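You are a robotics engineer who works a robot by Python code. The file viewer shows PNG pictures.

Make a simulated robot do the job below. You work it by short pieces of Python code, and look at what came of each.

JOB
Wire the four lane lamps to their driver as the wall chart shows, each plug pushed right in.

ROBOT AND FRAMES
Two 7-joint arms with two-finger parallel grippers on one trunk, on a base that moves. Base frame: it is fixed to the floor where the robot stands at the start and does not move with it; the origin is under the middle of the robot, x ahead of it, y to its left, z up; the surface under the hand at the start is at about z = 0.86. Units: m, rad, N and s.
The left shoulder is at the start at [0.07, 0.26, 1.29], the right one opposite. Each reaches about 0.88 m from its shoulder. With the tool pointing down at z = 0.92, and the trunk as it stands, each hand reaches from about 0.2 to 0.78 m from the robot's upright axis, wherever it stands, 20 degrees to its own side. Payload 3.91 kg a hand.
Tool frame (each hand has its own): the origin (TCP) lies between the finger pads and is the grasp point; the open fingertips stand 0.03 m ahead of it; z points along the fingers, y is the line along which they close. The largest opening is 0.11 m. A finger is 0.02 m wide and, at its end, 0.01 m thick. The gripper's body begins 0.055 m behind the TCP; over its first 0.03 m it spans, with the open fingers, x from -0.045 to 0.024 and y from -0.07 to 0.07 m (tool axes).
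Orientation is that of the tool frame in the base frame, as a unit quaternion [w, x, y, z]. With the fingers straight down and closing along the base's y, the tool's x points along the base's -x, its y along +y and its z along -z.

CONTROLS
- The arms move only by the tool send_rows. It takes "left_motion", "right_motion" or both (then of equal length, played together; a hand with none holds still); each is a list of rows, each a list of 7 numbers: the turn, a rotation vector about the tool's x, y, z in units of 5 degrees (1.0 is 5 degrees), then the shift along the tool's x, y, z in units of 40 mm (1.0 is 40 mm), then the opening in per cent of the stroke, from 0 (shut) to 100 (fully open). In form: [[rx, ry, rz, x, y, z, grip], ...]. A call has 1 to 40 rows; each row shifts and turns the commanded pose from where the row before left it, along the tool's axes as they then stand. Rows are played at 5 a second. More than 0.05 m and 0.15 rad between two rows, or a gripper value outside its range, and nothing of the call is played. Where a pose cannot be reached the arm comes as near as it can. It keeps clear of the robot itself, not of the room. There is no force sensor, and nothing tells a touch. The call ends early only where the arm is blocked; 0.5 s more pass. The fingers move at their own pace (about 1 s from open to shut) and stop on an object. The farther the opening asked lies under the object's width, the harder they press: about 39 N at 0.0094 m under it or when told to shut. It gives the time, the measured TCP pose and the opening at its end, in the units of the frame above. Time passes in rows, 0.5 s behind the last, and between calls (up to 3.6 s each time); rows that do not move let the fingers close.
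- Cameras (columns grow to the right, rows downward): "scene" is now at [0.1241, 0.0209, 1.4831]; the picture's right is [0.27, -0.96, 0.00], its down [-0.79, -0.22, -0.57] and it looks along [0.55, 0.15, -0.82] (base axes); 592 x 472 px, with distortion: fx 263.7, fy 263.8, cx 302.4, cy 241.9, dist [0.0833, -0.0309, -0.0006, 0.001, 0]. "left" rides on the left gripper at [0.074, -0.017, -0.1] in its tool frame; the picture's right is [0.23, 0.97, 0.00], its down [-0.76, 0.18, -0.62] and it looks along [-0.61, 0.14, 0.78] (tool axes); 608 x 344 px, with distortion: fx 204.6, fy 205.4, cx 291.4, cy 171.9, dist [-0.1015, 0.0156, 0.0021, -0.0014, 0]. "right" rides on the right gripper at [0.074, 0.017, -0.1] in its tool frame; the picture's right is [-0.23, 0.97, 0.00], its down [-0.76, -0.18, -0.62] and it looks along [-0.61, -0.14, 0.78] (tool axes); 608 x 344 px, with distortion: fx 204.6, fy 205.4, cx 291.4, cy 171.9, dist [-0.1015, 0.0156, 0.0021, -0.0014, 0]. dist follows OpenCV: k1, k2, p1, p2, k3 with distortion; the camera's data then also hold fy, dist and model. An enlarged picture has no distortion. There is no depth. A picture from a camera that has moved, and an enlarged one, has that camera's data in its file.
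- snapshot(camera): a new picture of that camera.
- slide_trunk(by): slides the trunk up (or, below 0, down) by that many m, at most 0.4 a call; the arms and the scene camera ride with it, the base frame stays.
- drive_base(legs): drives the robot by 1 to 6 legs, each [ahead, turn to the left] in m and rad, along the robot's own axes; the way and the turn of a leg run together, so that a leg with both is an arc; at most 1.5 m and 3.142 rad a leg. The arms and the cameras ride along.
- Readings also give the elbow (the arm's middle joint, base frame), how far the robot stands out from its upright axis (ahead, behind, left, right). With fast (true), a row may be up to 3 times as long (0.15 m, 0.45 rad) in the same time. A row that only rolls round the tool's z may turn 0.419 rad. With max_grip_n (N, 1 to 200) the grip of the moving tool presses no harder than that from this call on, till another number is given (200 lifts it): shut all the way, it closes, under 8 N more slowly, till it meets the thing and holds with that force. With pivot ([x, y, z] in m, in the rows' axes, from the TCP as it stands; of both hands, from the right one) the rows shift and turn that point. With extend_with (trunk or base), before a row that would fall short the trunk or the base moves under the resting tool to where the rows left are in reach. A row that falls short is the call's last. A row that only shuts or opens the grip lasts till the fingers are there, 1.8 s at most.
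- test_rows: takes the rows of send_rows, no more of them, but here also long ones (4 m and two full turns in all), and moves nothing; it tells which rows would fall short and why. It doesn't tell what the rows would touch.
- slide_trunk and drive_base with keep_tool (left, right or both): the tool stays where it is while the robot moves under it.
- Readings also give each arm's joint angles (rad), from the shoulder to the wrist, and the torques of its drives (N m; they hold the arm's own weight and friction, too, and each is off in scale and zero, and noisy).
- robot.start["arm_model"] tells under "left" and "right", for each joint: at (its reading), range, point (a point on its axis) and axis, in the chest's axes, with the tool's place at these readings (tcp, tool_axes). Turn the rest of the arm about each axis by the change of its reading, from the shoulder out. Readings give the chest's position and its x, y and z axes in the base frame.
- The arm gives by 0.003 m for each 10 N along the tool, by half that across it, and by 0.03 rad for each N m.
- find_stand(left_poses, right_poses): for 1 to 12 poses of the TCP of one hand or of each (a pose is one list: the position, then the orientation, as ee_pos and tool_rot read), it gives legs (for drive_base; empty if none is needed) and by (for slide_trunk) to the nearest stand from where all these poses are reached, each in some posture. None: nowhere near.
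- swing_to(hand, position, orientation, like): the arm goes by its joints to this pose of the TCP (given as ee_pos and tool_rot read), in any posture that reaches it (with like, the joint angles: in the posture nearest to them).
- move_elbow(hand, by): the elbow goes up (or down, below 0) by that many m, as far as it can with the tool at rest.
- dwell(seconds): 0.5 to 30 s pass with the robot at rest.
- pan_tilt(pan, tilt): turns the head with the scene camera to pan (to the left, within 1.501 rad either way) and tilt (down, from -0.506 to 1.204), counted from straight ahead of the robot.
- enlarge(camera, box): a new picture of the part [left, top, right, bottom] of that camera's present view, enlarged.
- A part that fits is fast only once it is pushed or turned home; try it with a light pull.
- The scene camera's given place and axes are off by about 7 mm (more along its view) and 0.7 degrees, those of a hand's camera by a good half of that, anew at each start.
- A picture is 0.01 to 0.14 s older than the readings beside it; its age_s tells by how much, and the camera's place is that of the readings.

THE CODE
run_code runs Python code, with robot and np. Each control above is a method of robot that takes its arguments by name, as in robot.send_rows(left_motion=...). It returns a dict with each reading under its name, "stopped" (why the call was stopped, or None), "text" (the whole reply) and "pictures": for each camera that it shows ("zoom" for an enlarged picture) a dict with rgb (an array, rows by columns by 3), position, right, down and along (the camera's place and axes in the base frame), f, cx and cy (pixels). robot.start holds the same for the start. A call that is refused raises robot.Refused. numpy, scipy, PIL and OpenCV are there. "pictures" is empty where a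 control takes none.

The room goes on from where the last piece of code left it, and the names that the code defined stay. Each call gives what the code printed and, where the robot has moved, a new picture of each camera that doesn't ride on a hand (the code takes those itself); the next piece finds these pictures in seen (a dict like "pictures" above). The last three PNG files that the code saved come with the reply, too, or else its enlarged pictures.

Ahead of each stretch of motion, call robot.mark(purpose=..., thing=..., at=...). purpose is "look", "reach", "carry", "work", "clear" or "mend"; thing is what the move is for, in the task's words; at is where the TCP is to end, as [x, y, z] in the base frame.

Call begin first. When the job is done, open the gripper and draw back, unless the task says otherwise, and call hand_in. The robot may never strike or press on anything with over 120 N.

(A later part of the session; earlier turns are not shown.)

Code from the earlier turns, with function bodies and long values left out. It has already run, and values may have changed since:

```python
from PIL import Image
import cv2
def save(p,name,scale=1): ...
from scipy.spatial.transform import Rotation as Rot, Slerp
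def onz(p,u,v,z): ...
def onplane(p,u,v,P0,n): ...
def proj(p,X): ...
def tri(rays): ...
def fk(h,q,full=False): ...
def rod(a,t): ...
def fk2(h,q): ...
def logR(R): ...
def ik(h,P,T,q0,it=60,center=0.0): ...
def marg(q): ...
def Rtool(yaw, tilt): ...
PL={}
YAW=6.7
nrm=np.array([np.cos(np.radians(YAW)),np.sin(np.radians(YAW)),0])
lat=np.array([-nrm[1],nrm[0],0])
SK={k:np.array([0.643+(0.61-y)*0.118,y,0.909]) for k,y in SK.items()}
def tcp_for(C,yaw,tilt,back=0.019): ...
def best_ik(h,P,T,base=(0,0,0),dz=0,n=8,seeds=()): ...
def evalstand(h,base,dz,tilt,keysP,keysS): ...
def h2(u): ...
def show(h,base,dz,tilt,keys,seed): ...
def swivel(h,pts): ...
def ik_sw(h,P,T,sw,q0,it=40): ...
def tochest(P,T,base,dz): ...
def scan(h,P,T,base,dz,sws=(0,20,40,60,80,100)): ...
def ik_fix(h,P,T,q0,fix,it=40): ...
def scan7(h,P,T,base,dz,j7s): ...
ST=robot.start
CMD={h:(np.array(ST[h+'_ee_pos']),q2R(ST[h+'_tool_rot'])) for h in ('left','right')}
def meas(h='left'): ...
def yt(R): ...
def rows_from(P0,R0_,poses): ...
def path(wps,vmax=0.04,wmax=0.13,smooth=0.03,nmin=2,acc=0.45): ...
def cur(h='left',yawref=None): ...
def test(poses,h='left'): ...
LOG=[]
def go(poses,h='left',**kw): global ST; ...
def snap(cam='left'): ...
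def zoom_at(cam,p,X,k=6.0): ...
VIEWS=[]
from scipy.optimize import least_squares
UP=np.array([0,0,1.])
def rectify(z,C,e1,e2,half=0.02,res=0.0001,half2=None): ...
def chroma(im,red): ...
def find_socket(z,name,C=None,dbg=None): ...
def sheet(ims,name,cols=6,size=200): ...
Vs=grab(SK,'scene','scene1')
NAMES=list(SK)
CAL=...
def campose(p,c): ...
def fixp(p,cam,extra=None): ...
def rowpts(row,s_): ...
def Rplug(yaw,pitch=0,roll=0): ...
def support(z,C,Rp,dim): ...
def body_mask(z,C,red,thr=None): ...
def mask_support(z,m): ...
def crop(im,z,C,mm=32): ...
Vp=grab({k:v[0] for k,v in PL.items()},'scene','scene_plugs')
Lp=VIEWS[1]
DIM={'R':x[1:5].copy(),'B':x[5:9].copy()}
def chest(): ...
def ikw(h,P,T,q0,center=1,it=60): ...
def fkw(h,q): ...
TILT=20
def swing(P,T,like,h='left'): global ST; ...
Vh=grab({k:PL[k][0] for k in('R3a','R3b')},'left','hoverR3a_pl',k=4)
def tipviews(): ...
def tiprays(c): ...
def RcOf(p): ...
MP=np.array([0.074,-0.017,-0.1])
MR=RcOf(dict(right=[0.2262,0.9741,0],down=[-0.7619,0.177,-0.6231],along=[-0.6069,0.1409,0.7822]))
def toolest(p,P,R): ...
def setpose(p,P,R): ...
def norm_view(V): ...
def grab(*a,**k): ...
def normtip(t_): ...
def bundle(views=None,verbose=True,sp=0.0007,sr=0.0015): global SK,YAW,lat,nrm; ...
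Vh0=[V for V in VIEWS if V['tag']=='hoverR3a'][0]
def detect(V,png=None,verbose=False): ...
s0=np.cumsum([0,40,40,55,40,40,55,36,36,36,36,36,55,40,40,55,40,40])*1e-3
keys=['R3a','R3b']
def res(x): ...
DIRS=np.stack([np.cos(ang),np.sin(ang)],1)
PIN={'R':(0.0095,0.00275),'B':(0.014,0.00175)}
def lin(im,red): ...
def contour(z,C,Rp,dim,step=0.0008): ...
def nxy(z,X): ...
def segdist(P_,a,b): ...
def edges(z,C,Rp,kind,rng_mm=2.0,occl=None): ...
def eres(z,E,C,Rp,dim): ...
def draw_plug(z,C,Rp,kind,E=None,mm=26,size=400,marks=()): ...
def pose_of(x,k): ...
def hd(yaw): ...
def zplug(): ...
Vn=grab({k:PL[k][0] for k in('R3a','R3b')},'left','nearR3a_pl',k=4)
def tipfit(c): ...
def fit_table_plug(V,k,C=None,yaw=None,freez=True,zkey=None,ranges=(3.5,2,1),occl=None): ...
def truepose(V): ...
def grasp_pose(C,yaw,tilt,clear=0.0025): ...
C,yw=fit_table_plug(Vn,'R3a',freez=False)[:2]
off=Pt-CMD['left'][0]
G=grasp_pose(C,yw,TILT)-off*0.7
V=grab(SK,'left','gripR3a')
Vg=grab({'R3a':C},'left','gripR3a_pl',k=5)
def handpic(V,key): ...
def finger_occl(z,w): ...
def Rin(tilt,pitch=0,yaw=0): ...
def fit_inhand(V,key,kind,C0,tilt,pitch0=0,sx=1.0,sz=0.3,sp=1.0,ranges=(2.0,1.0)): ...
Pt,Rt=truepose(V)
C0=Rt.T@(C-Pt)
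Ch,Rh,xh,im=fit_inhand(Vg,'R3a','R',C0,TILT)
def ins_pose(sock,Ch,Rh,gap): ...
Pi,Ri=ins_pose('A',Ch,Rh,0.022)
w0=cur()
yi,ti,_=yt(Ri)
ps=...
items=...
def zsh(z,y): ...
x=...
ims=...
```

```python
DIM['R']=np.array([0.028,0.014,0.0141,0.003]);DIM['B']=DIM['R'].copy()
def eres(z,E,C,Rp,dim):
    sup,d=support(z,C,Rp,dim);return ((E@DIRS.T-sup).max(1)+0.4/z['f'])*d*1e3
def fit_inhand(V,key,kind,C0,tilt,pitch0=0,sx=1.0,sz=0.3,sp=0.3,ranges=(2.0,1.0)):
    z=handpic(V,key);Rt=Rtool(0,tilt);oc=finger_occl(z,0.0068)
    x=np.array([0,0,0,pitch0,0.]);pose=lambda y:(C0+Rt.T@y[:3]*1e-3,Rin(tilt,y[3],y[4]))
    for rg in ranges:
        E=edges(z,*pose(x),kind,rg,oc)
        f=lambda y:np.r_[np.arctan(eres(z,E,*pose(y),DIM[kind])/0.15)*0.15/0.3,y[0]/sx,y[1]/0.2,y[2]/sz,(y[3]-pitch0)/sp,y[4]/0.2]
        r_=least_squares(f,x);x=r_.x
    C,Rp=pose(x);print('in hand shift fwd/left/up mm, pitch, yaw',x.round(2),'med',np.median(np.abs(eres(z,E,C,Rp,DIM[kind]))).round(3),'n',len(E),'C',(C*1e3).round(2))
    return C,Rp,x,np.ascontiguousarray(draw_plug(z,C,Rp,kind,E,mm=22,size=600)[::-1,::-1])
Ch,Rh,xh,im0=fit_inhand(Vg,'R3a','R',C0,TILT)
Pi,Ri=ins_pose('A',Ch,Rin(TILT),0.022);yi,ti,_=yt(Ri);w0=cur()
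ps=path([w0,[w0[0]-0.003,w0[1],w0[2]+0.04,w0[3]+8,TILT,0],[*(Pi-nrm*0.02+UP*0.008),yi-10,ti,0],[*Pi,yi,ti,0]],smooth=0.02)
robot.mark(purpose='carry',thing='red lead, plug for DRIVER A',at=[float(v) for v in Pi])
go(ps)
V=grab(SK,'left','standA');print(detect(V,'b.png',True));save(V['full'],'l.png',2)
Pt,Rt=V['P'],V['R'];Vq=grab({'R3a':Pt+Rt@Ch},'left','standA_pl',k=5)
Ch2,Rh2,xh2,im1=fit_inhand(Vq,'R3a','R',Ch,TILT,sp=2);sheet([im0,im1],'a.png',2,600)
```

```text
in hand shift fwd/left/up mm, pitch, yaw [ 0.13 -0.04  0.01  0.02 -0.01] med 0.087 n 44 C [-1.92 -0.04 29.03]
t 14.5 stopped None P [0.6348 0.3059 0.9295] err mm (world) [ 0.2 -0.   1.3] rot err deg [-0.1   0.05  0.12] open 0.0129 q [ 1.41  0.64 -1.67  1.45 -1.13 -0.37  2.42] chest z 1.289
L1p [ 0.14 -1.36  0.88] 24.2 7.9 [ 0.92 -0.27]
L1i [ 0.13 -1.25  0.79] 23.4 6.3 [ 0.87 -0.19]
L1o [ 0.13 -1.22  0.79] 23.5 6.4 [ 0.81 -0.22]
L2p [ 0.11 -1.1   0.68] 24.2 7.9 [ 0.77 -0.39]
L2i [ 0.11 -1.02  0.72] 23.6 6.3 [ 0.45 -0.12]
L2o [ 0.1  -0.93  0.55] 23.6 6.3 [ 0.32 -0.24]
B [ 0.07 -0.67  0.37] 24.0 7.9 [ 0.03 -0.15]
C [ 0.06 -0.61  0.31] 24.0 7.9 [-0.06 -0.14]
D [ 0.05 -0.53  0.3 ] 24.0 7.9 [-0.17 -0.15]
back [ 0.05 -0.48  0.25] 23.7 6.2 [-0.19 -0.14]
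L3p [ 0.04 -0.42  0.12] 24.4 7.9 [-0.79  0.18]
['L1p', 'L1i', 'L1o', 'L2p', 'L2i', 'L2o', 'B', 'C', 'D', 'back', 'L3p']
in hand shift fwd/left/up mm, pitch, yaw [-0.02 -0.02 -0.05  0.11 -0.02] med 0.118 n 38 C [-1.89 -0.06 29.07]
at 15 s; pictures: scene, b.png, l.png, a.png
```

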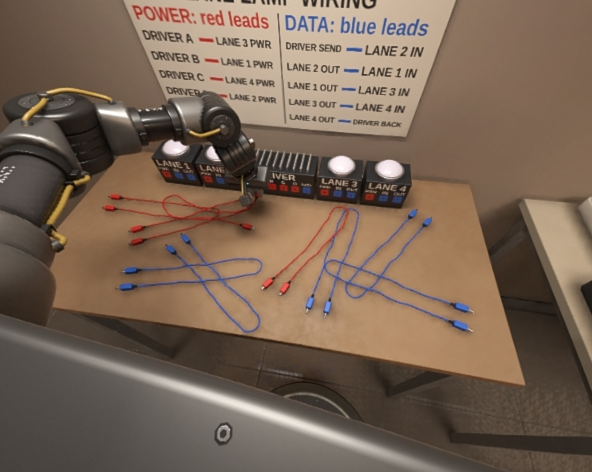

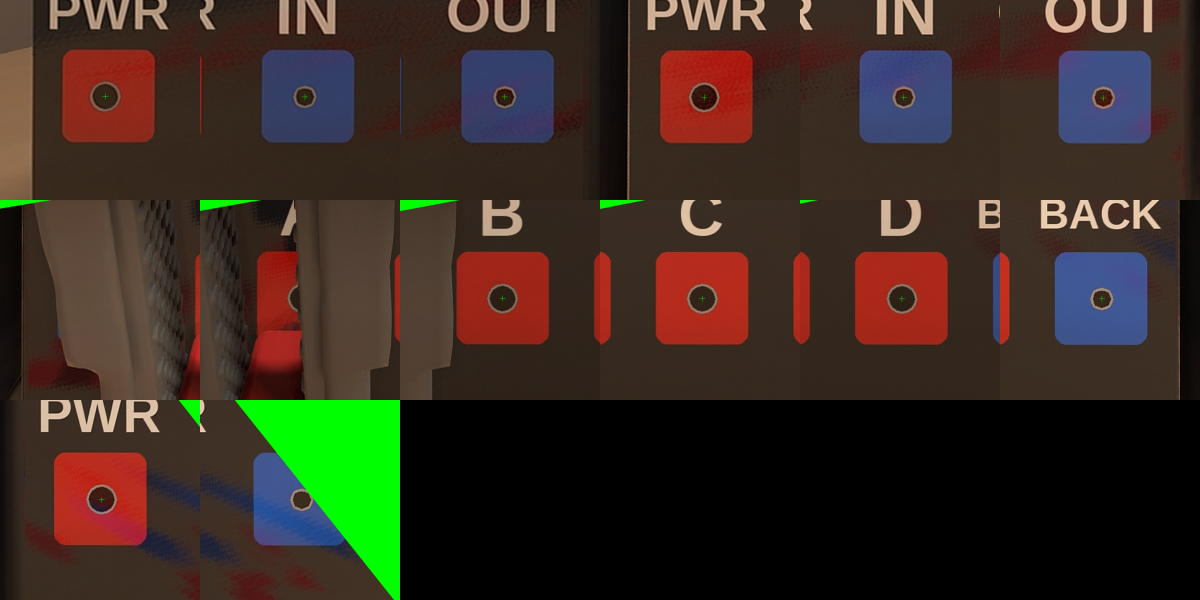

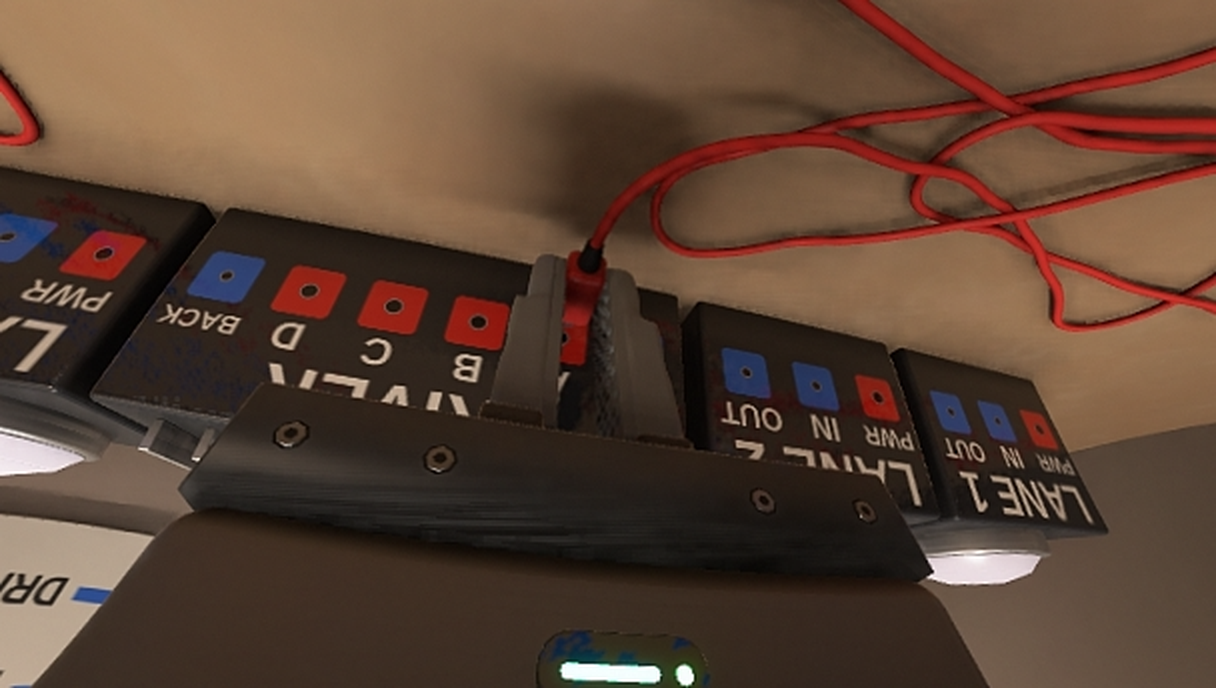

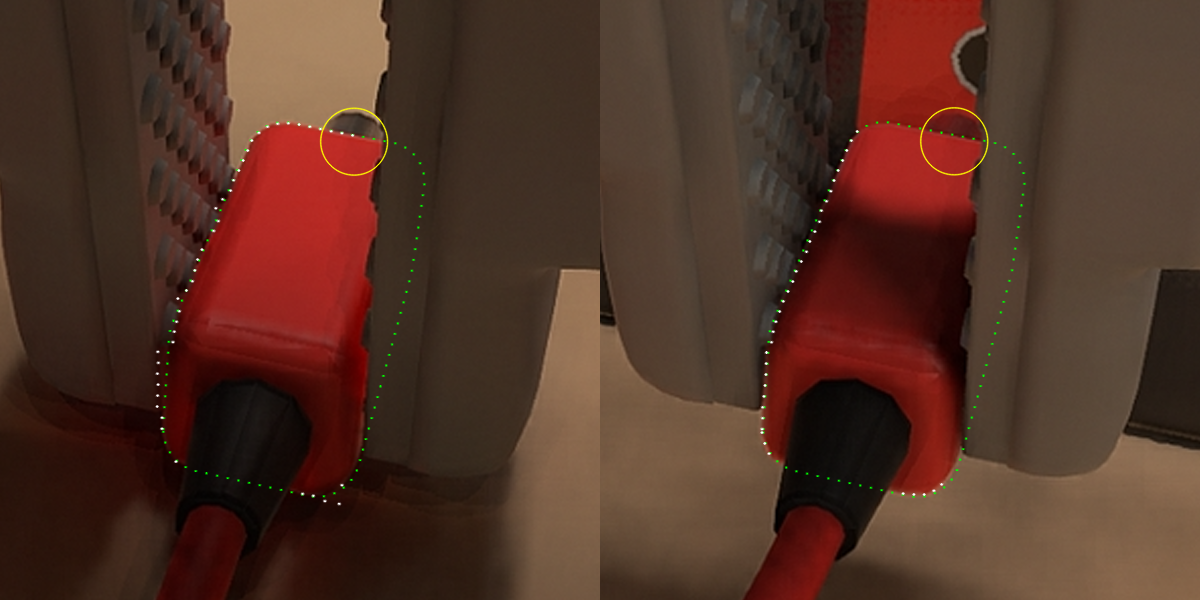

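```python
bundle()
def report(V,sock,Ch,Rh,kind):
    Pt,Rt=truepose(V);Cw=Pt+Rt@Ch;Rw=Rt@Rh;fr=Cw+Rw[:,0]*0.014;tip=fr+Rw[:,0]*PIN[kind][0]
    B=np.column_stack([nrm,lat,UP]);a=B.T@(tip-SK[sock])*1e3;f_=B.T@(fr-SK[sock])*1e3;ax=B.T@Rw
    print('tip (in,left,up) mm',a.round(2),'front',f_.round(2),'yaw,pitch,roll',np.degrees([ax[1,0],ax[2,0],ax[2,1]]).round(2),'true-cmd',(B.T@(Pt-V['cmd'][0])*1e3).round(2))
    return a,f_
report(V,'A',Ch,Rh,'R')
def aim(V,sock,Ch,Rh,gap,rot=True):
    Pt,Rt=truepose(V);Pd,Rd=ins_pose(sock,Ch,Rh,gap);Pc,Rc=V['cmd']
    if not rot: Rd=Rt;Pd=SK[sock]-nrm*(0.014+gap)-Rt@Ch
    return Pd-(Pt-Pc),Rd@Rt.T@Rc
def line(P1,R1,n,g=0.):
    P0,R0_=CMD['left'];rv=logR(R0_.T@R1)
    return [(P0+(P1-P0)*u,R0_@Rot.from_rotvec(rv*u).as_matrix(),g) for u in np.arange(1,n+1)/n]
def chain(*segs):
    out=[];P0,R0_=CMD['left']
    for P1,R1,n,g in segs:
        rv=logR(R0_.T@R1);out+=[(P0+(P1-P0)*u,R0_@Rot.from_rotvec(rv*u).as_matrix(),float(g)) for u in np.arange(1,n+1)/n];P0,R0_=P1,R1
    return out
P1,R1=aim(V,'A',Ch,Rh,0.014);P2,R2=aim(V,'A',Ch,Rh,0.006)
robot.mark(purpose='work',thing='push red plug into DRIVER A',at=[float(v) for v in P2+nrm*0.006])
r_=go(chain((P1,R1,2,0),(P2,R2,3,0)));print(r_['left_joint torques'])
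NEAR=lambda s_,n=5:{k:SK[k] for k in NAMES if abs(NAMES.index(k)-NAMES.index(s_))<=n}
def pnp(V,sp=0.001,sr=0.0015):
    if not V.get('obs'): V['d']=np.zeros(6);return
    X=np.array([SK[n] for n in V['obs']]);xy=np.array([o['xy'] for o in V['obs'].values()])
    def f(d):
        d=d*1e-3;o,Rc=campose(V['full'],CAL[V['cam']]+d);Y=(X-o)@Rc;rg=np.linalg.norm(Y,axis=1)
        e=(Y[:,:2]/Y[:,2:]-xy)*(Y[:,2]**2/rg)[:,None];return np.r_[(e/(0.00006+0.00015*rg)[:,None]).ravel(),d/np.r_[[sp]*3,[sr]*3]]
    r_=least_squares(f,np.zeros(6),loss='soft_l1',f_scale=2);V['d']=r_.x*1e-3
    print('pnp',list(V['obs']),'d',r_.x.round(2),'rms',np.sqrt((r_.fun[:-6]**2).mean()).round(2))
V=grab(NEAR('A',6),'left','inA1');detect(V);pnp(V)
Vq=grab({'R3a':V['P']+V['R']@Ch},'left','inA1_pl',k=5)
Ch2,Rh2,xh2,im2=fit_inhand(Vq,'R3a','R',Ch,TILT,sp=2);sheet([im1,im2],'a.png',2,600);report(V,'A',Ch2,Rh2,'R')
save(zoom_at('scene',snap('scene'),SK['A']),'b.png',2)
```

```text
row [0.6509 0.6153 0.9015] 5.905 k 1.0009 sd [0.001  0.0007 0.0014] 0.156 0.002
left [ 0.4811 -0.339   0.2497] [-0.1606  0.1604 -0.3344] sd [0.4852 1.0014 0.8999] [0.0708 0.1261 0.1155]
scene [-1.7686  2.2472 -0.1755] [-0.1919 -0.0113  0.711 ] tips (array([0.0095, 0.0002, 0.0286]), array([-0.0099,  0.0003,  0.0285]))
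  start 14 [ 0.04  0.27 -0.15] [-0.042  0.002  0.033] rms 0.46
  scene1 18 [-0.01  0.02 -0.  ] [-0.003 -0.     0.01 ] rms 0.21
  hoverR3a 4 [0.23 0.1  0.3 ] [-0.102  0.101 -0.062] rms 0.32
  nearR3a 4 [-0.05  0.18  0.61] [ 0.042 -0.033  0.024] rms 0.23
  gripR3a 4 [-0.22 -0.09 -0.49] [ 0.041 -0.019  0.02 ] rms 0.19
  standA 11 [ 0.42 -0.19  0.08] [ 0.02  -0.01  -0.038] rms 0.2
tip (in,left,up) mm [-12.24   0.91   1.44] front [-22.24   0.92   1.45] yaw,pitch,roll [-0.06 -0.06  0.04] true-cmd [0.07 0.73 1.36]
t 15.9 stopped None P [0.6498 0.3057 0.9278] err mm (world) [-1. -1.  1.] rot err deg [-0.01  0.12  0.17] open 0.0129 q [ 1.42  0.61 -1.7   1.36 -1.1  -0.34  2.37] chest z 1.2909
[22.18, 1.16, 8.57, -0.01, 0.86, -0.46, 0.06]
pnp ['L1i', 'L1o', 'L2p', 'L2i', 'L2o', 'B', 'C', 'D', 'back', 'L3p'] d [ 0.8   0.33  0.2  -0.22 -0.04  1.12] rms 0.17
in hand shift fwd/left/up mm, pitch, yaw [-0.09  0.03 -0.02 -0.15  0.  ] med 0.091 n 39 C [-1.83 -0.02 29.01]
tip (in,left,up) mm [ 2.5  -0.03 -0.03] front [-7.5  -0.01  0.  ] yaw,pitch,roll [-0.12 -0.2   0.03] true-cmd [-1.33  0.74  1.43]
at 16 s; pictures: scene, a.png, b.png
```

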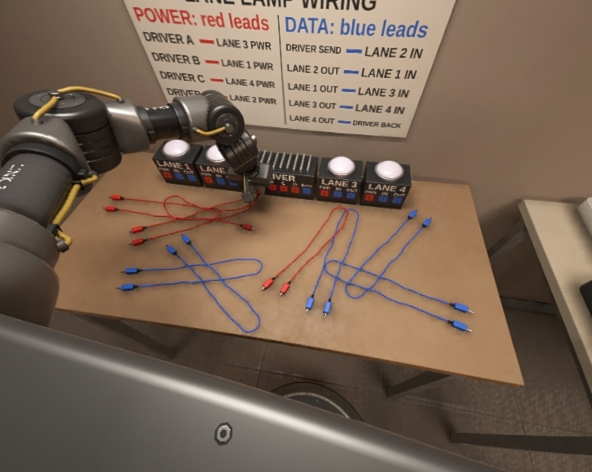

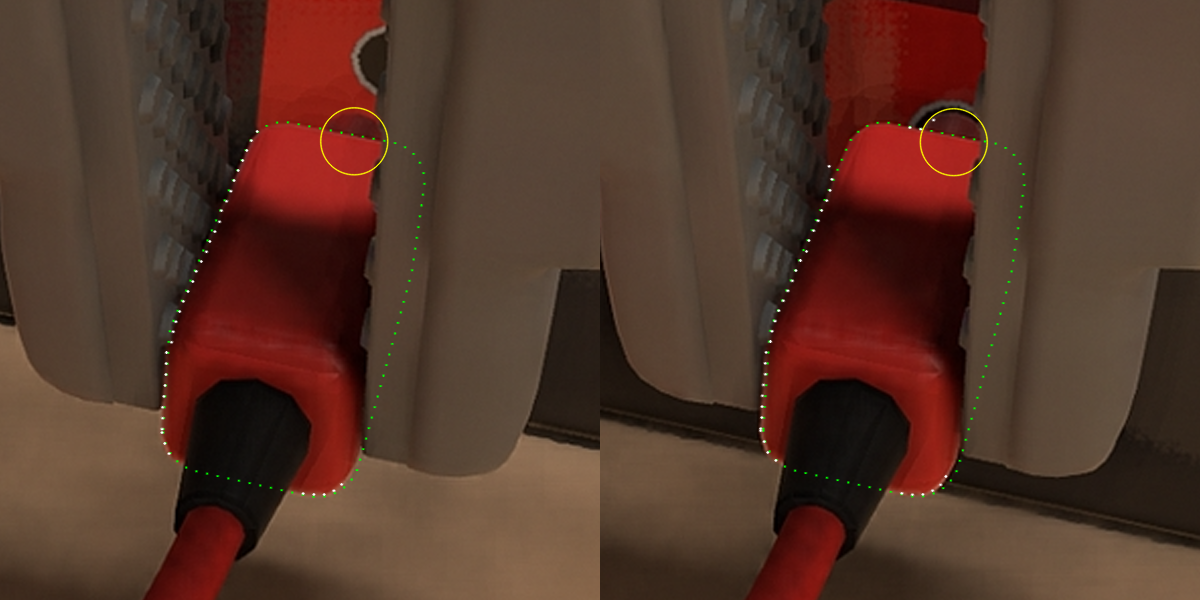

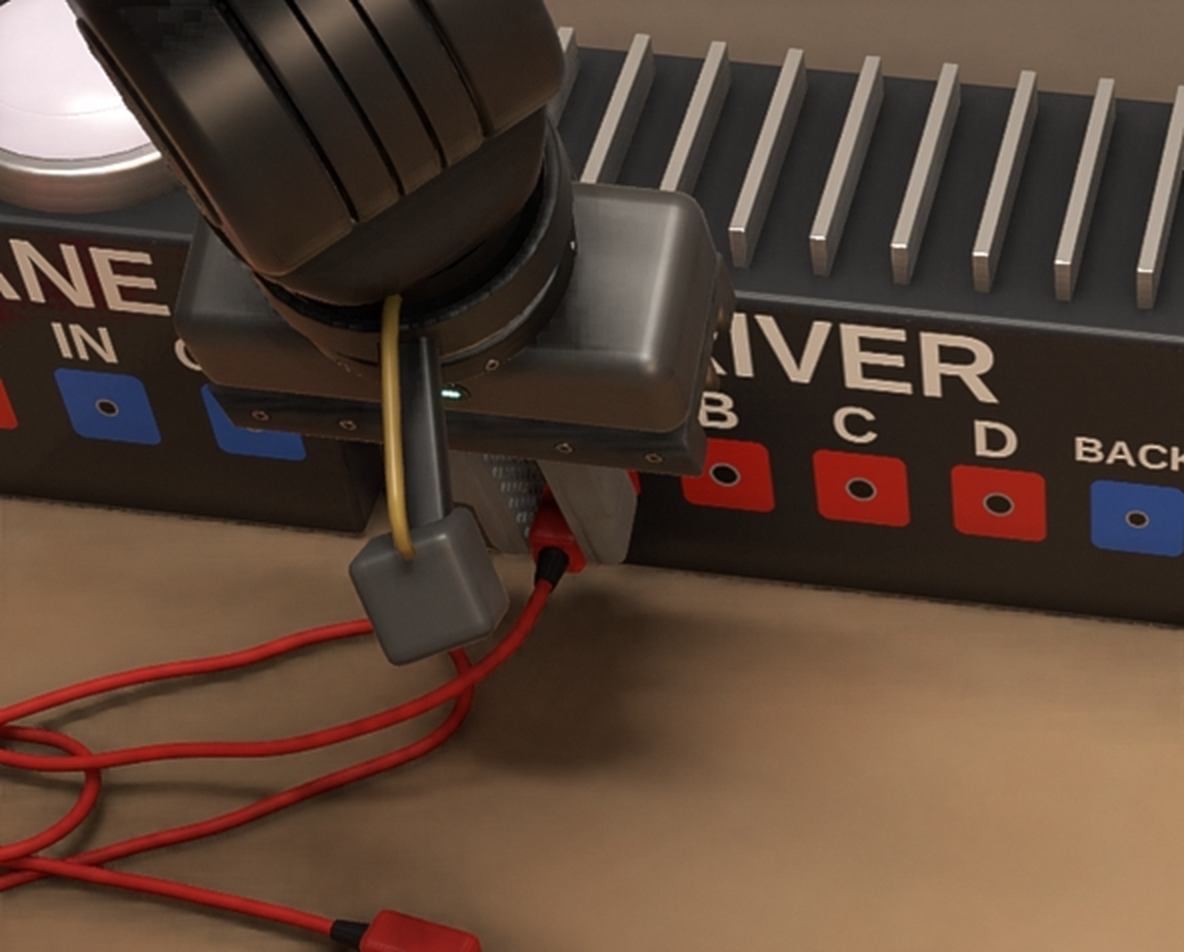

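```python
import re
def torq(txt): return np.array(eval(re.search(r'left_joint torques: (\[.*\])',txt).group(1)))
def wrench(dt,q=None):
    q=ST['left_joint angles'] if q is None else q;p,t,pts,axs=fk2('left',q);c,Rc=chest()
    pp=p+t@Ch;J=np.cross(axs,pp-pts);w=1/np.array([1.5,1.5,1,1,.15,.15,.1])
    F=np.linalg.lstsq(J*w[:,None],dt*w,rcond=None)[0];return np.column_stack([nrm,lat,UP]).T@Rc@F
for t_ in LOG[-2:]: print(torq(t_))
tq0=torq(LOG[-2]);print('force',wrench(torq(LOG[-1])-tq0))
def look(sock,kind,tag,Ch,sp=2):
    V=grab(NEAR(sock,6),'left',tag);detect(V);pnp(V)
    Vq=grab({'p':V['P']+V['R']@Ch},'left',tag+'_pl',k=5)
    Ch2,Rh2,xh2,im2=fit_inhand(Vq,'p',kind,Ch,TILT,sp=sp);a,f_=report(V,sock,Ch2,Rh2,kind);V['plugview']=Vq
    return V,Ch2,Rh2,im2,f_
P1,R1=CMD['left'];r_=go(chain((P1+nrm*0.0075,R1,4,0)));print(r_['left_joint torques'],'force',wrench(torq(LOG[-1])-tq0))
V,Ch2,Rh2,im3,f_=look('A','R','inA2',Ch);sheet([im2,im3],'a.png',2,600)
```

```text
[20.28  1.53  8.3   0.88  0.54 -0.27 -0.03]
[22.18  1.16  8.57 -0.01  0.86 -0.46  0.06]
force [ 1.1303 -0.1045  1.2801]
t 17.0 stopped None P [0.6538 0.3083 0.9278] err mm (world) [-4.5  0.8  1. ] rot err deg [0.11 0.93 0.39] open 0.0129 q [ 1.42  0.6  -1.7   1.32 -1.1  -0.31  2.35] chest z 1.2916
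[25.26, 1.42, 9.73, -2.48, 2.36, -1.98, -0.01] force [10.6339  1.0756  0.291 ]
pnp ['L1i', 'L1o', 'L2p', 'L2i', 'L2o', 'B', 'C', 'D', 'back', 'L3p'] d [ 0.22  0.02  0.01 -0.34  1.06  1.28] rms 0.19
in hand shift fwd/left/up mm, pitch, yaw [-0.04  0.02 -0.03 -0.1  -0.01] med 0.123 n 37 C [-1.88 -0.02 29.04]
tip (in,left,up) mm [ 6.3  -0.07 -0.05] front [-3.7  -0.02  0.11] yaw,pitch,roll [-0.28 -0.92  0.08] true-cmd [-4.73  0.77  1.89]
at 17 s; pictures: scene, a.png
```

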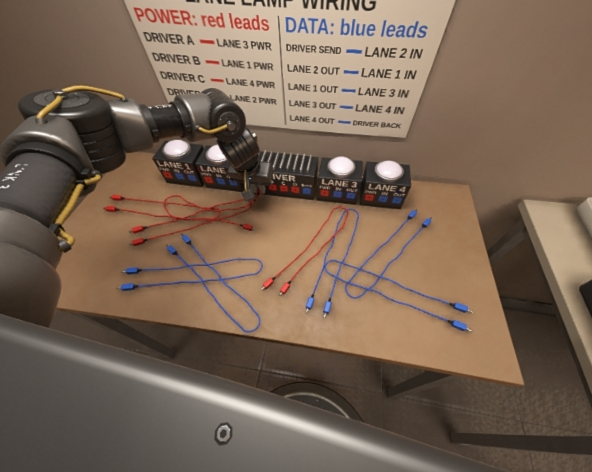

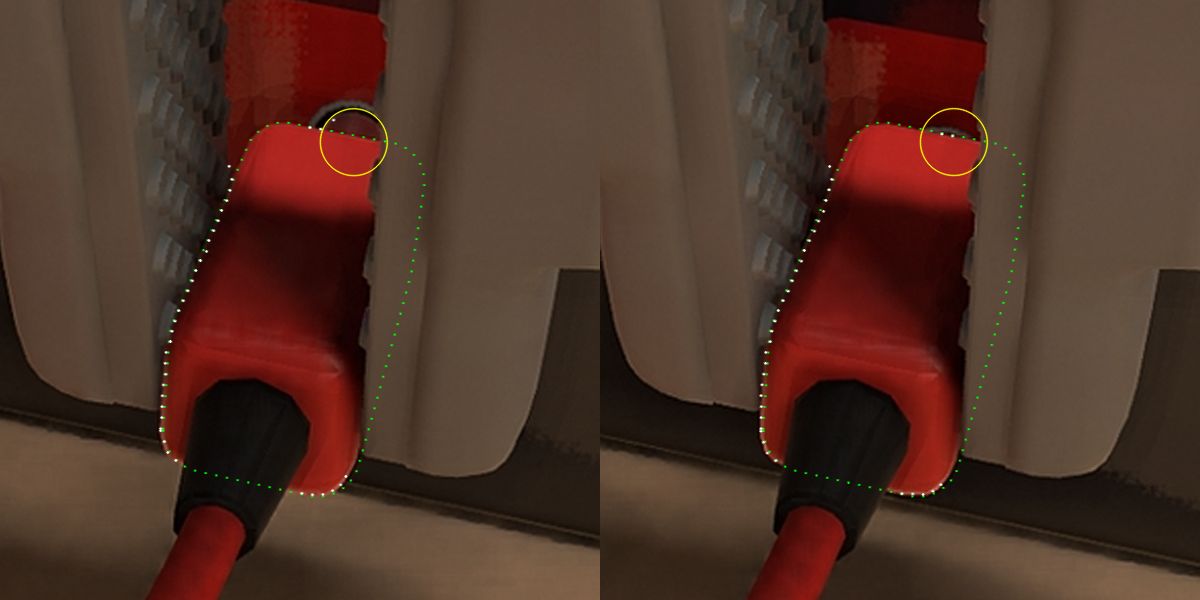

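```python
P1,R1=CMD['left'];r_=go(chain((P1+nrm*0.0055,R1,3,0)));print(r_['left_joint torques'],'force',wrench(torq(LOG[-1])-tq0))
V,Ch2,Rh2,im4,f_=look('A','R','inA3',Ch);sheet([im3,im4],'a.png',2,600)
```

```text
t 17.9 stopped None P [0.6575 0.3076 0.928 ] err mm (world) [-6.3 -0.4  1.2] rot err deg [-0.05  0.93  0.19] open 0.0129 q [ 1.42  0.58 -1.7   1.3  -1.1  -0.3   2.34] chest z 1.2917
[25.86, 0.83, 10.45, -1.7, 3.02, -2.08, 0.03] force [12.5171 -0.1402  0.5105]
pnp ['L1i', 'L1o', 'L2p', 'L2i', 'L2o', 'B', 'C', 'D', 'back', 'L3p'] d [-0.59  0.39  0.02 -0.46  0.48  1.42] rms 0.18
in hand shift fwd/left/up mm, pitch, yaw [-0.17  0.05 -0.02 -0.09 -0.01] med 0.117 n 35 C [-1.76  0.01 28.99]
tip (in,left,up) mm [10.25 -0.11 -0.1 ] front [ 0.25 -0.09  0.07] yaw,pitch,roll [-0.11 -0.93  0.15] true-cmd [-6.12  0.57  1.84]
at 18 s; pictures: scene, a.png
```

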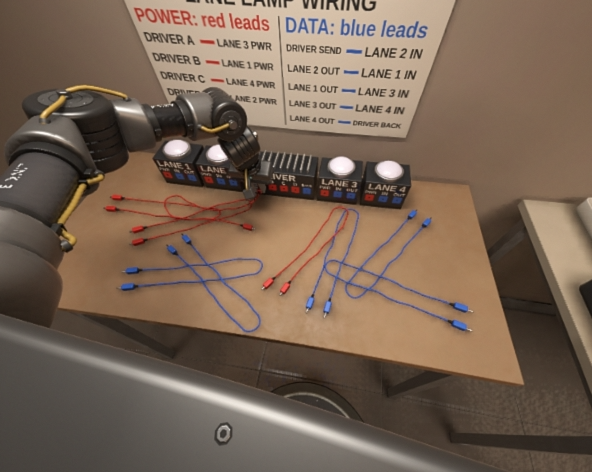

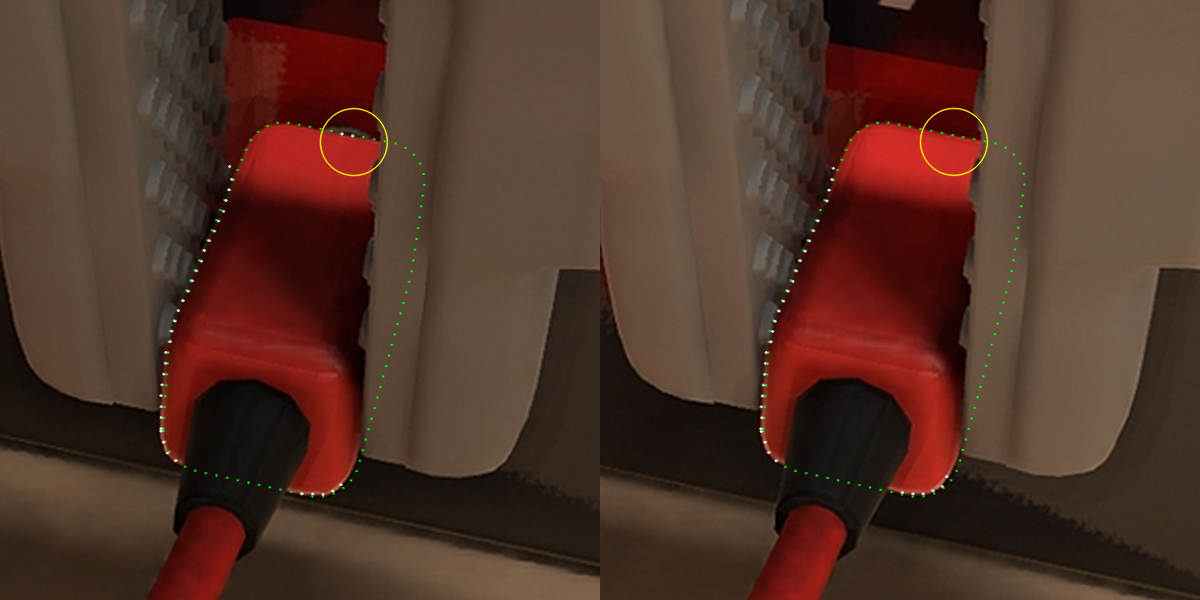

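```python
P1,R1=CMD['left'];r_=go(chain((P1+nrm*0.0025,R1,2,0)));print(r_['left_joint torques'],'force',wrench(torq(LOG[-1])-tq0))
V,Ch2,Rh2,im4,f_=look('A','R','inA4',Ch)
```

```text
t 18.5 stopped None P [0.6577 0.3076 0.9281] err mm (world) [-8.6 -0.7  1.3] rot err deg [-0.17  1.15  0.21] open 0.0129 q [ 1.42  0.58 -1.7   1.29 -1.1  -0.3   2.33] chest z 1.2916
[28.36, 0.5, 11.54, -3.51, 4.15, -2.93, -0.05] force [18.36    0.0226  0.6531]
pnp ['L1i', 'L1o', 'L2p', 'L2i', 'L2o', 'B', 'C', 'D', 'back', 'L3p'] d [-0.14 -0.02  0.2   0.04 -0.79  0.65] rms 0.15
in hand shift fwd/left/up mm, pitch, yaw [-0.14  0.07 -0.02 -0.08 -0.  ] med 0.15 n 35 C [-1.78  0.02 29.  ]
tip (in,left,up) mm [10.31 -0.15 -0.13] front [ 0.31 -0.13  0.08] yaw,pitch,roll [-0.15 -1.19  0.19] true-cmd [-8.47  0.52  1.96]
at 18 s; pictures: scene, 254_zoom.png, 255_zoom.png, 257_zoom.png
```

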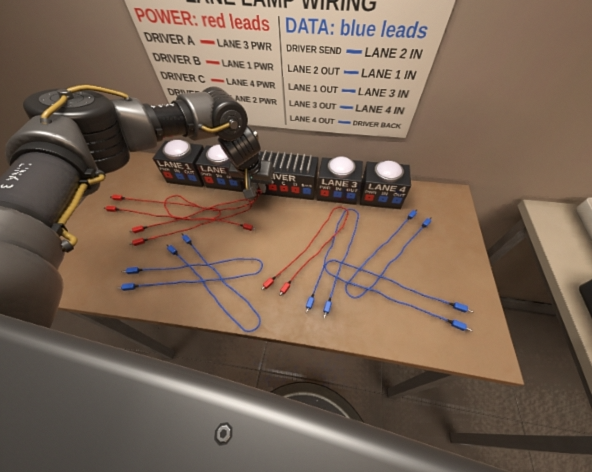

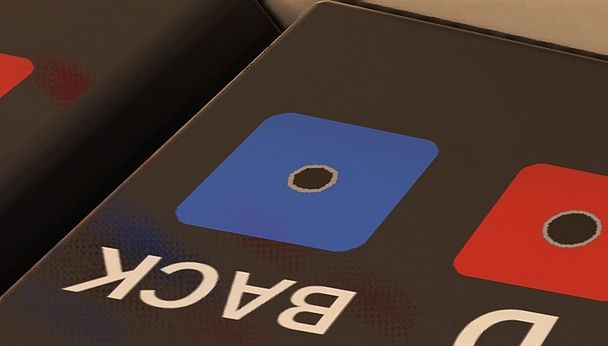

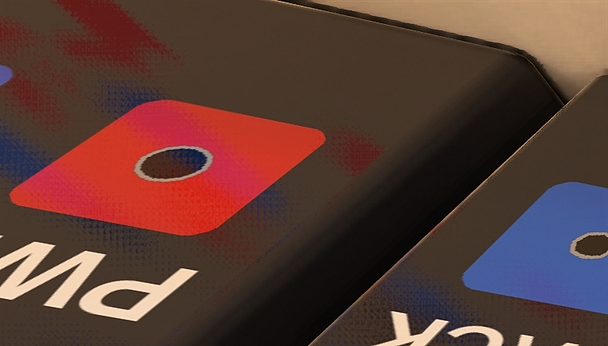

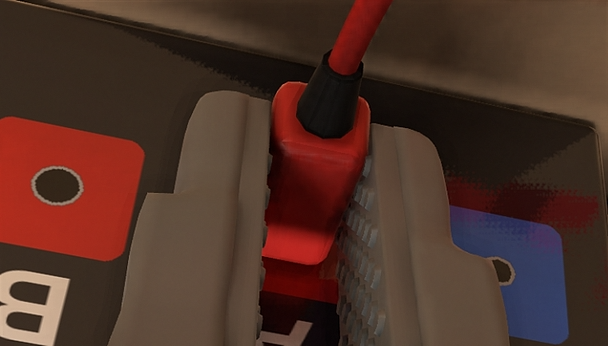

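```python
P1,R1=CMD['left'];robot.mark(purpose='work',thing='light pull on red plug in DRIVER A',at=[float(v) for v in meas()[0]])
r_=go(chain((P1-nrm*0.0105,R1,3,0)));print(r_['left_joint torques'],'force',wrench(torq(LOG[-1])-tq0))
V,Ch2,Rh2,im4,f_=look('A','R','pullA',Ch)
def scene_plugs(keys,png='b.png',rg=(6,3,1.5)):
    Vp=grab({k:PL[k][0] for k in keys},'scene','sp');Vp['d']=np.zeros(6);ims=[]
    for k in keys:
        o=fit_table_plug(Vp,k,freez=False,ranges=rg);print(k,o[0],round(o[1],1),'rms',round(o[2],2),o[4],'moved',((o[0]-PL[k][0])*1e3).round(1));ims.append(o[3]);PL[k]=(o[0],o[1])
    sheet(ims,png,min(4,len(ims)),300)
scene_plugs(['R3b'])
```

```text
t 19.4 stopped None P [0.6571 0.3074 0.9275] err mm (world) [1.3 0.2 0.7] rot err deg [-0.14  0.09  0.07] open 0.0129 q [ 1.42  0.6  -1.69  1.33 -1.1  -0.33  2.36] chest z 1.2913
[20.44, -0.29, 8.27, 1.32, 0.88, 0.22, -0.03] force [-0.5076 -2.3633 -0.5684]
pnp ['L1i', 'L1o', 'L2p', 'L2i', 'L2o', 'B', 'C', 'D', 'back', 'L3p'] d [ 0.18  0.22  0.39 -0.35  0.25  1.77] rms 0.21
in hand shift fwd/left/up mm, pitch, yaw [-0.19  0.07 -0.02 -0.05 -0.01] med 0.133 n 35 C [-1.74  0.02 28.98]
tip (in,left,up) mm [10.25 -0.15  0.02] front [ 0.25 -0.15  0.02] yaw,pitch,roll [ 0.   -0.02  0.16] true-cmd [1.48 0.43 1.4 ]
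R3b [0.5415 0.3069 0.8684] -94.7 rms 0.06 85 moved [ 0.7 -1.1 -0.2]
at 19 s; pictures: scene, b.png
```

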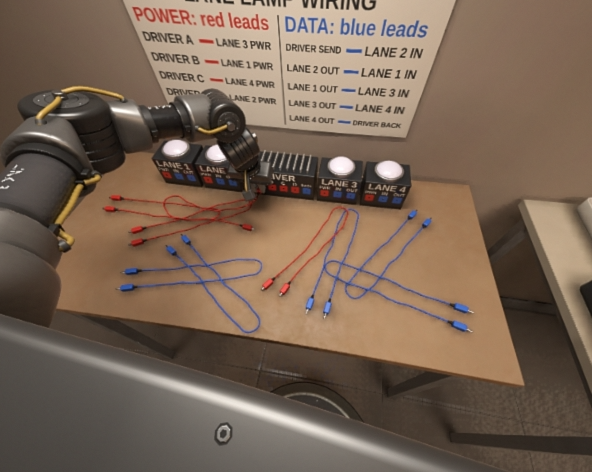

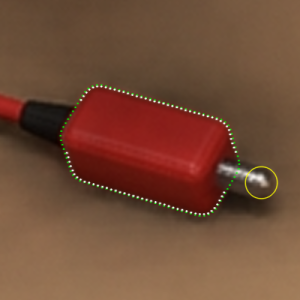

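```python
P1,R1=CMD['left'];r_=go(chain((P1-nrm*0.0013,R1,1,0)));print(r_['left_joint torques'],'force',wrench(torq(LOG[-1])-tq0))
V,Ch2,Rh2,im4,f_=look('A','R','pullA2',Ch)
def boxpts(xr,yr,zr,n=5): return np.array([[a,b,c] for a in np.linspace(*xr,n) for b in np.linspace(*yr,2*n) for c in np.linspace(*zr,3)])
BODY=np.vstack([boxpts((-0.045,0.024),(-0.072,0.072),(-0.055,-0.115)),boxpts((0.052,0.1),(-0.042,0.008),(-0.085,-0.135),3)])
def sdbox(X,lo,hi): return np.linalg.norm(np.maximum(np.maximum(lo-X,X-hi),0),axis=1)
def clearance(ps):
    B=np.column_stack([nrm,lat,UP]);cb=[];cf=[];ct=[]
    for P,R,g in ps:
        w=max(g/100*0.055,0.007);fing=np.vstack([boxpts((-0.01,0.01),(-w-0.01,w+0.01),(0.0295,0.012),2),boxpts((-0.011,0.011),(-w-0.02,w+0.02),(0.012,-0.055),2)])
        for pts,acc in((BODY,cb),(fing,cf)):
            X=(P+pts@R.T-SK['L1p'])@B
            d=sdbox(X,np.array([0,-s0[-1]-0.022,-0.04]),np.array([0.09,0.022,0.062]))
            d=np.minimum(d,sdbox(X,np.array([0.008,-0.46,0.06]),np.array([0.08,-0.26,0.076])))
            for i in(1,4,13,16): d=np.minimum(d,np.linalg.norm(X-np.array([0.042,-s0[i],0.058]),axis=1)-0.042)
            acc.append(d.min())
            if pts is BODY: ct.append(X[:,2].min()+0.04)
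    return 'clear mm: body %.0f fingers %.0f body-table %.0f'%(min(cb)*1e3,min(cf)*1e3,min(ct)*1e3)
def hover_of(k,tilt,h=0.028,yawref=None):
    C,yw=PL[k]
    if yawref is not None: yw=yw+360*round((yawref-yw)/360)
    G=grasp_pose(C,yw,tilt);return G-Rtool(yw,tilt)[:,2]*h,yw,G
H,yw,G=hover_of('R3b',TILT);w0=cur();P0=np.array(w0[:3]);w0[5]=24
ps=[(CMD['left'][0],CMD['left'][1],24.)]+path([w0,[*(P0+UP*0.035-nrm*0.012),w0[3],TILT,24],[*((P0+H)/2+UP*0.045),(w0[3]+yw)/2,TILT,30],[*(H+UP*0.02),yw+5,TILT,30],[*H,yw,TILT,30]],smooth=0.02)
print(len(ps),clearance(ps),test(ps));save(snap('left'),'l.png',2)
```

```text
t 19.8 stopped None P [0.6567 0.3075 0.9277] err mm (world) [2.2 0.4 0.9] rot err deg [-0.01 -0.24  0.05] open 0.0129 q [ 1.41  0.6  -1.69  1.34 -1.09 -0.34  2.36] chest z 1.2913
[19.27, 0.54, 7.69, 1.97, 0.12, 0.54, 0.04] force [-3.8945 -1.5112  0.0664]
pnp ['L1i', 'L1o', 'L2p', 'L2i', 'L2o', 'B', 'C', 'D', 'back', 'L3p'] d [-0.37  0.17  0.39 -0.51  1.36  1.34] rms 0.21
in hand shift fwd/left/up mm, pitch, yaw [-0.2   0.07 -0.02 -0.07 -0.  ] med 0.136 n 35 C [-1.73  0.03 28.97]
tip (in,left,up) mm [10.24 -0.15  0.02] front [ 0.24 -0.15 -0.01] yaw,pitch,roll [-0.01  0.2   0.09] true-cmd [2.67 0.48 1.25]
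18 clear mm: body 21 fingers 9 body-table 103 every row is in reach
at 20 s; pictures: scene, l.png
```

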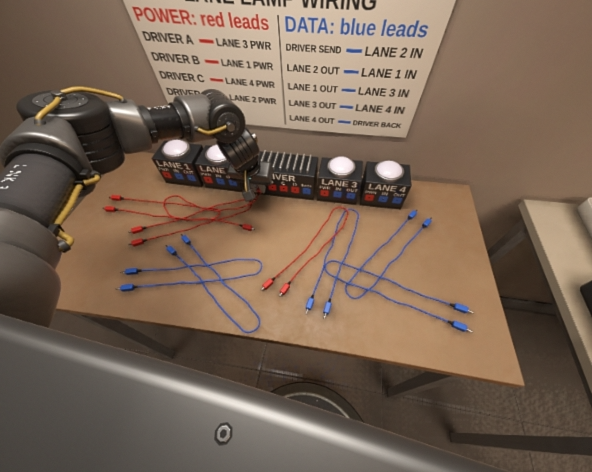

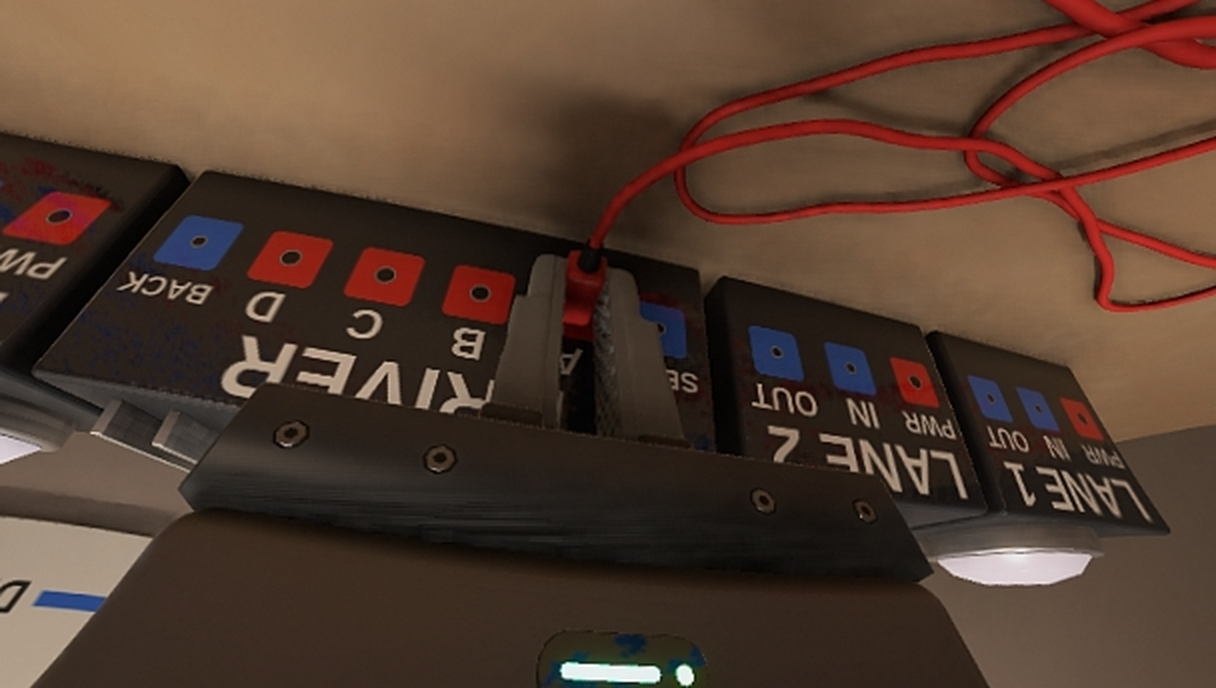

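```python
SEAT={}
def release(sock,kind,g=24):
    P0,R0_=CMD['left'];w0=cur();w0[5]=g;P1=P0+UP*0.035-nrm*0.012
    robot.mark(purpose='clear',thing='plug in '+LABEL[sock],at=[float(v) for v in P1])
    go([(P0,R0_,float(g))]+path([w0,[*P1,w0[3],w0[4],g]],vmax=0.025))
    V=grab(NEAR(sock,6),'left','rel'+sock);detect(V);pnp(V)
    C=SK[sock]-nrm*0.0137;Vq=grab({'p':C},'left','rel_pl',k=5);z=fixp(Vq['z']['p'],'left',V['d'])
    Pt,Rt=truepose(V);SEAT[sock]=(z,Pt,Rt)
    return np.ascontiguousarray(draw_plug(z,C,Rplug(YAW),kind,None,mm=30,size=600))
LABEL={'send':'DRIVER SEND','back':'DRIVER BACK',**{k:'DRIVER '+k for k in 'ABCD'},**{'L%d%s'%(i,c):'LANE %d %s'%(i,n) for i in(1,2,3,4) for c,n in(('p','PWR'),('i','IN'),('o','OUT'))}}
imr=release('A','R')
w0=cur();P0=np.array(w0[:3])
ps=path([w0,[*((P0+H)/2+UP*0.025),(w0[3]+yw)/2,TILT,30],[*(H+UP*0.02),yw+5,TILT,30],[*H,yw,TILT,30]],smooth=0.02);print(clearance(ps))
robot.mark(purpose='reach',thing='red lead, plug for LANE 3 PWR',at=[float(v) for v in G])
go(ps)
def near_look(k,tag):
    V=grab(SK,'left',tag);detect(V);pnp(V);Vn=grab({k:PL[k][0]},'left',tag+'_pl',k=4);Vn['d']=V['d']
    o=fit_table_plug(Vn,k,freez=True);print(k,'free z',o[0],'dz mm',round((o[0][2]-zplug())*1e3,2),round(o[1],2),'rms',round(o[2],3),o[4],'moved',((o[0]-PL[k][0])*1e3).round(1))
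    Pt,Rt=truepose(V);print('true-cmd',((Pt-CMD['left'][0])*1e3).round(2))
    return V,Vn,o
V,Vn,o=near_look('R3b','nearR3b');sheet([imr,cv2.resize(o[3],(600,600))],'a.png',2,600);save(V['full'],'l.png',2)
```

```text
t 21.3 stopped None P [0.6422 0.3063 0.964 ] err mm (world) [-0.4  0.5  2.2] rot err deg [ 0.03 -0.24  0.04] open 0.0272 q [ 1.46  0.64 -1.65  1.46 -1.19 -0.35  2.44] chest z 1.2913
pnp ['L1i', 'L1o', 'L2p', 'L2i', 'L2o', 'B', 'C', 'D', 'back', 'L3p', 'L3i'] d [-0.05  0.4   0.14 -0.54  0.23  2.91] rms 0.23
clear mm: body 58 fingers 22 body-table 103
t 24.9 stopped None P [0.5444 0.328  0.9216] err mm (world) [ 1.2 -0.   0.3] rot err deg [ 0.1  -0.14  0.14] open 0.0328 q [ 1.51  0.81 -1.9   1.48 -1.    0.28  0.62] chest z 1.2886
pnp ['L2o', 'send', 'B', 'C', 'D'] d [-0.72  0.26 -1.11 -0.24 -0.19  0.23] rms 0.2
R3b free z [0.5418 0.307  0.8684] dz mm -0.03 -94.69 rms 0.138 88 moved [ 0.3  0.  -0. ]
true-cmd [0.53 0.57 1.63]
at 25 s; pictures: scene, a.png, l.png
```

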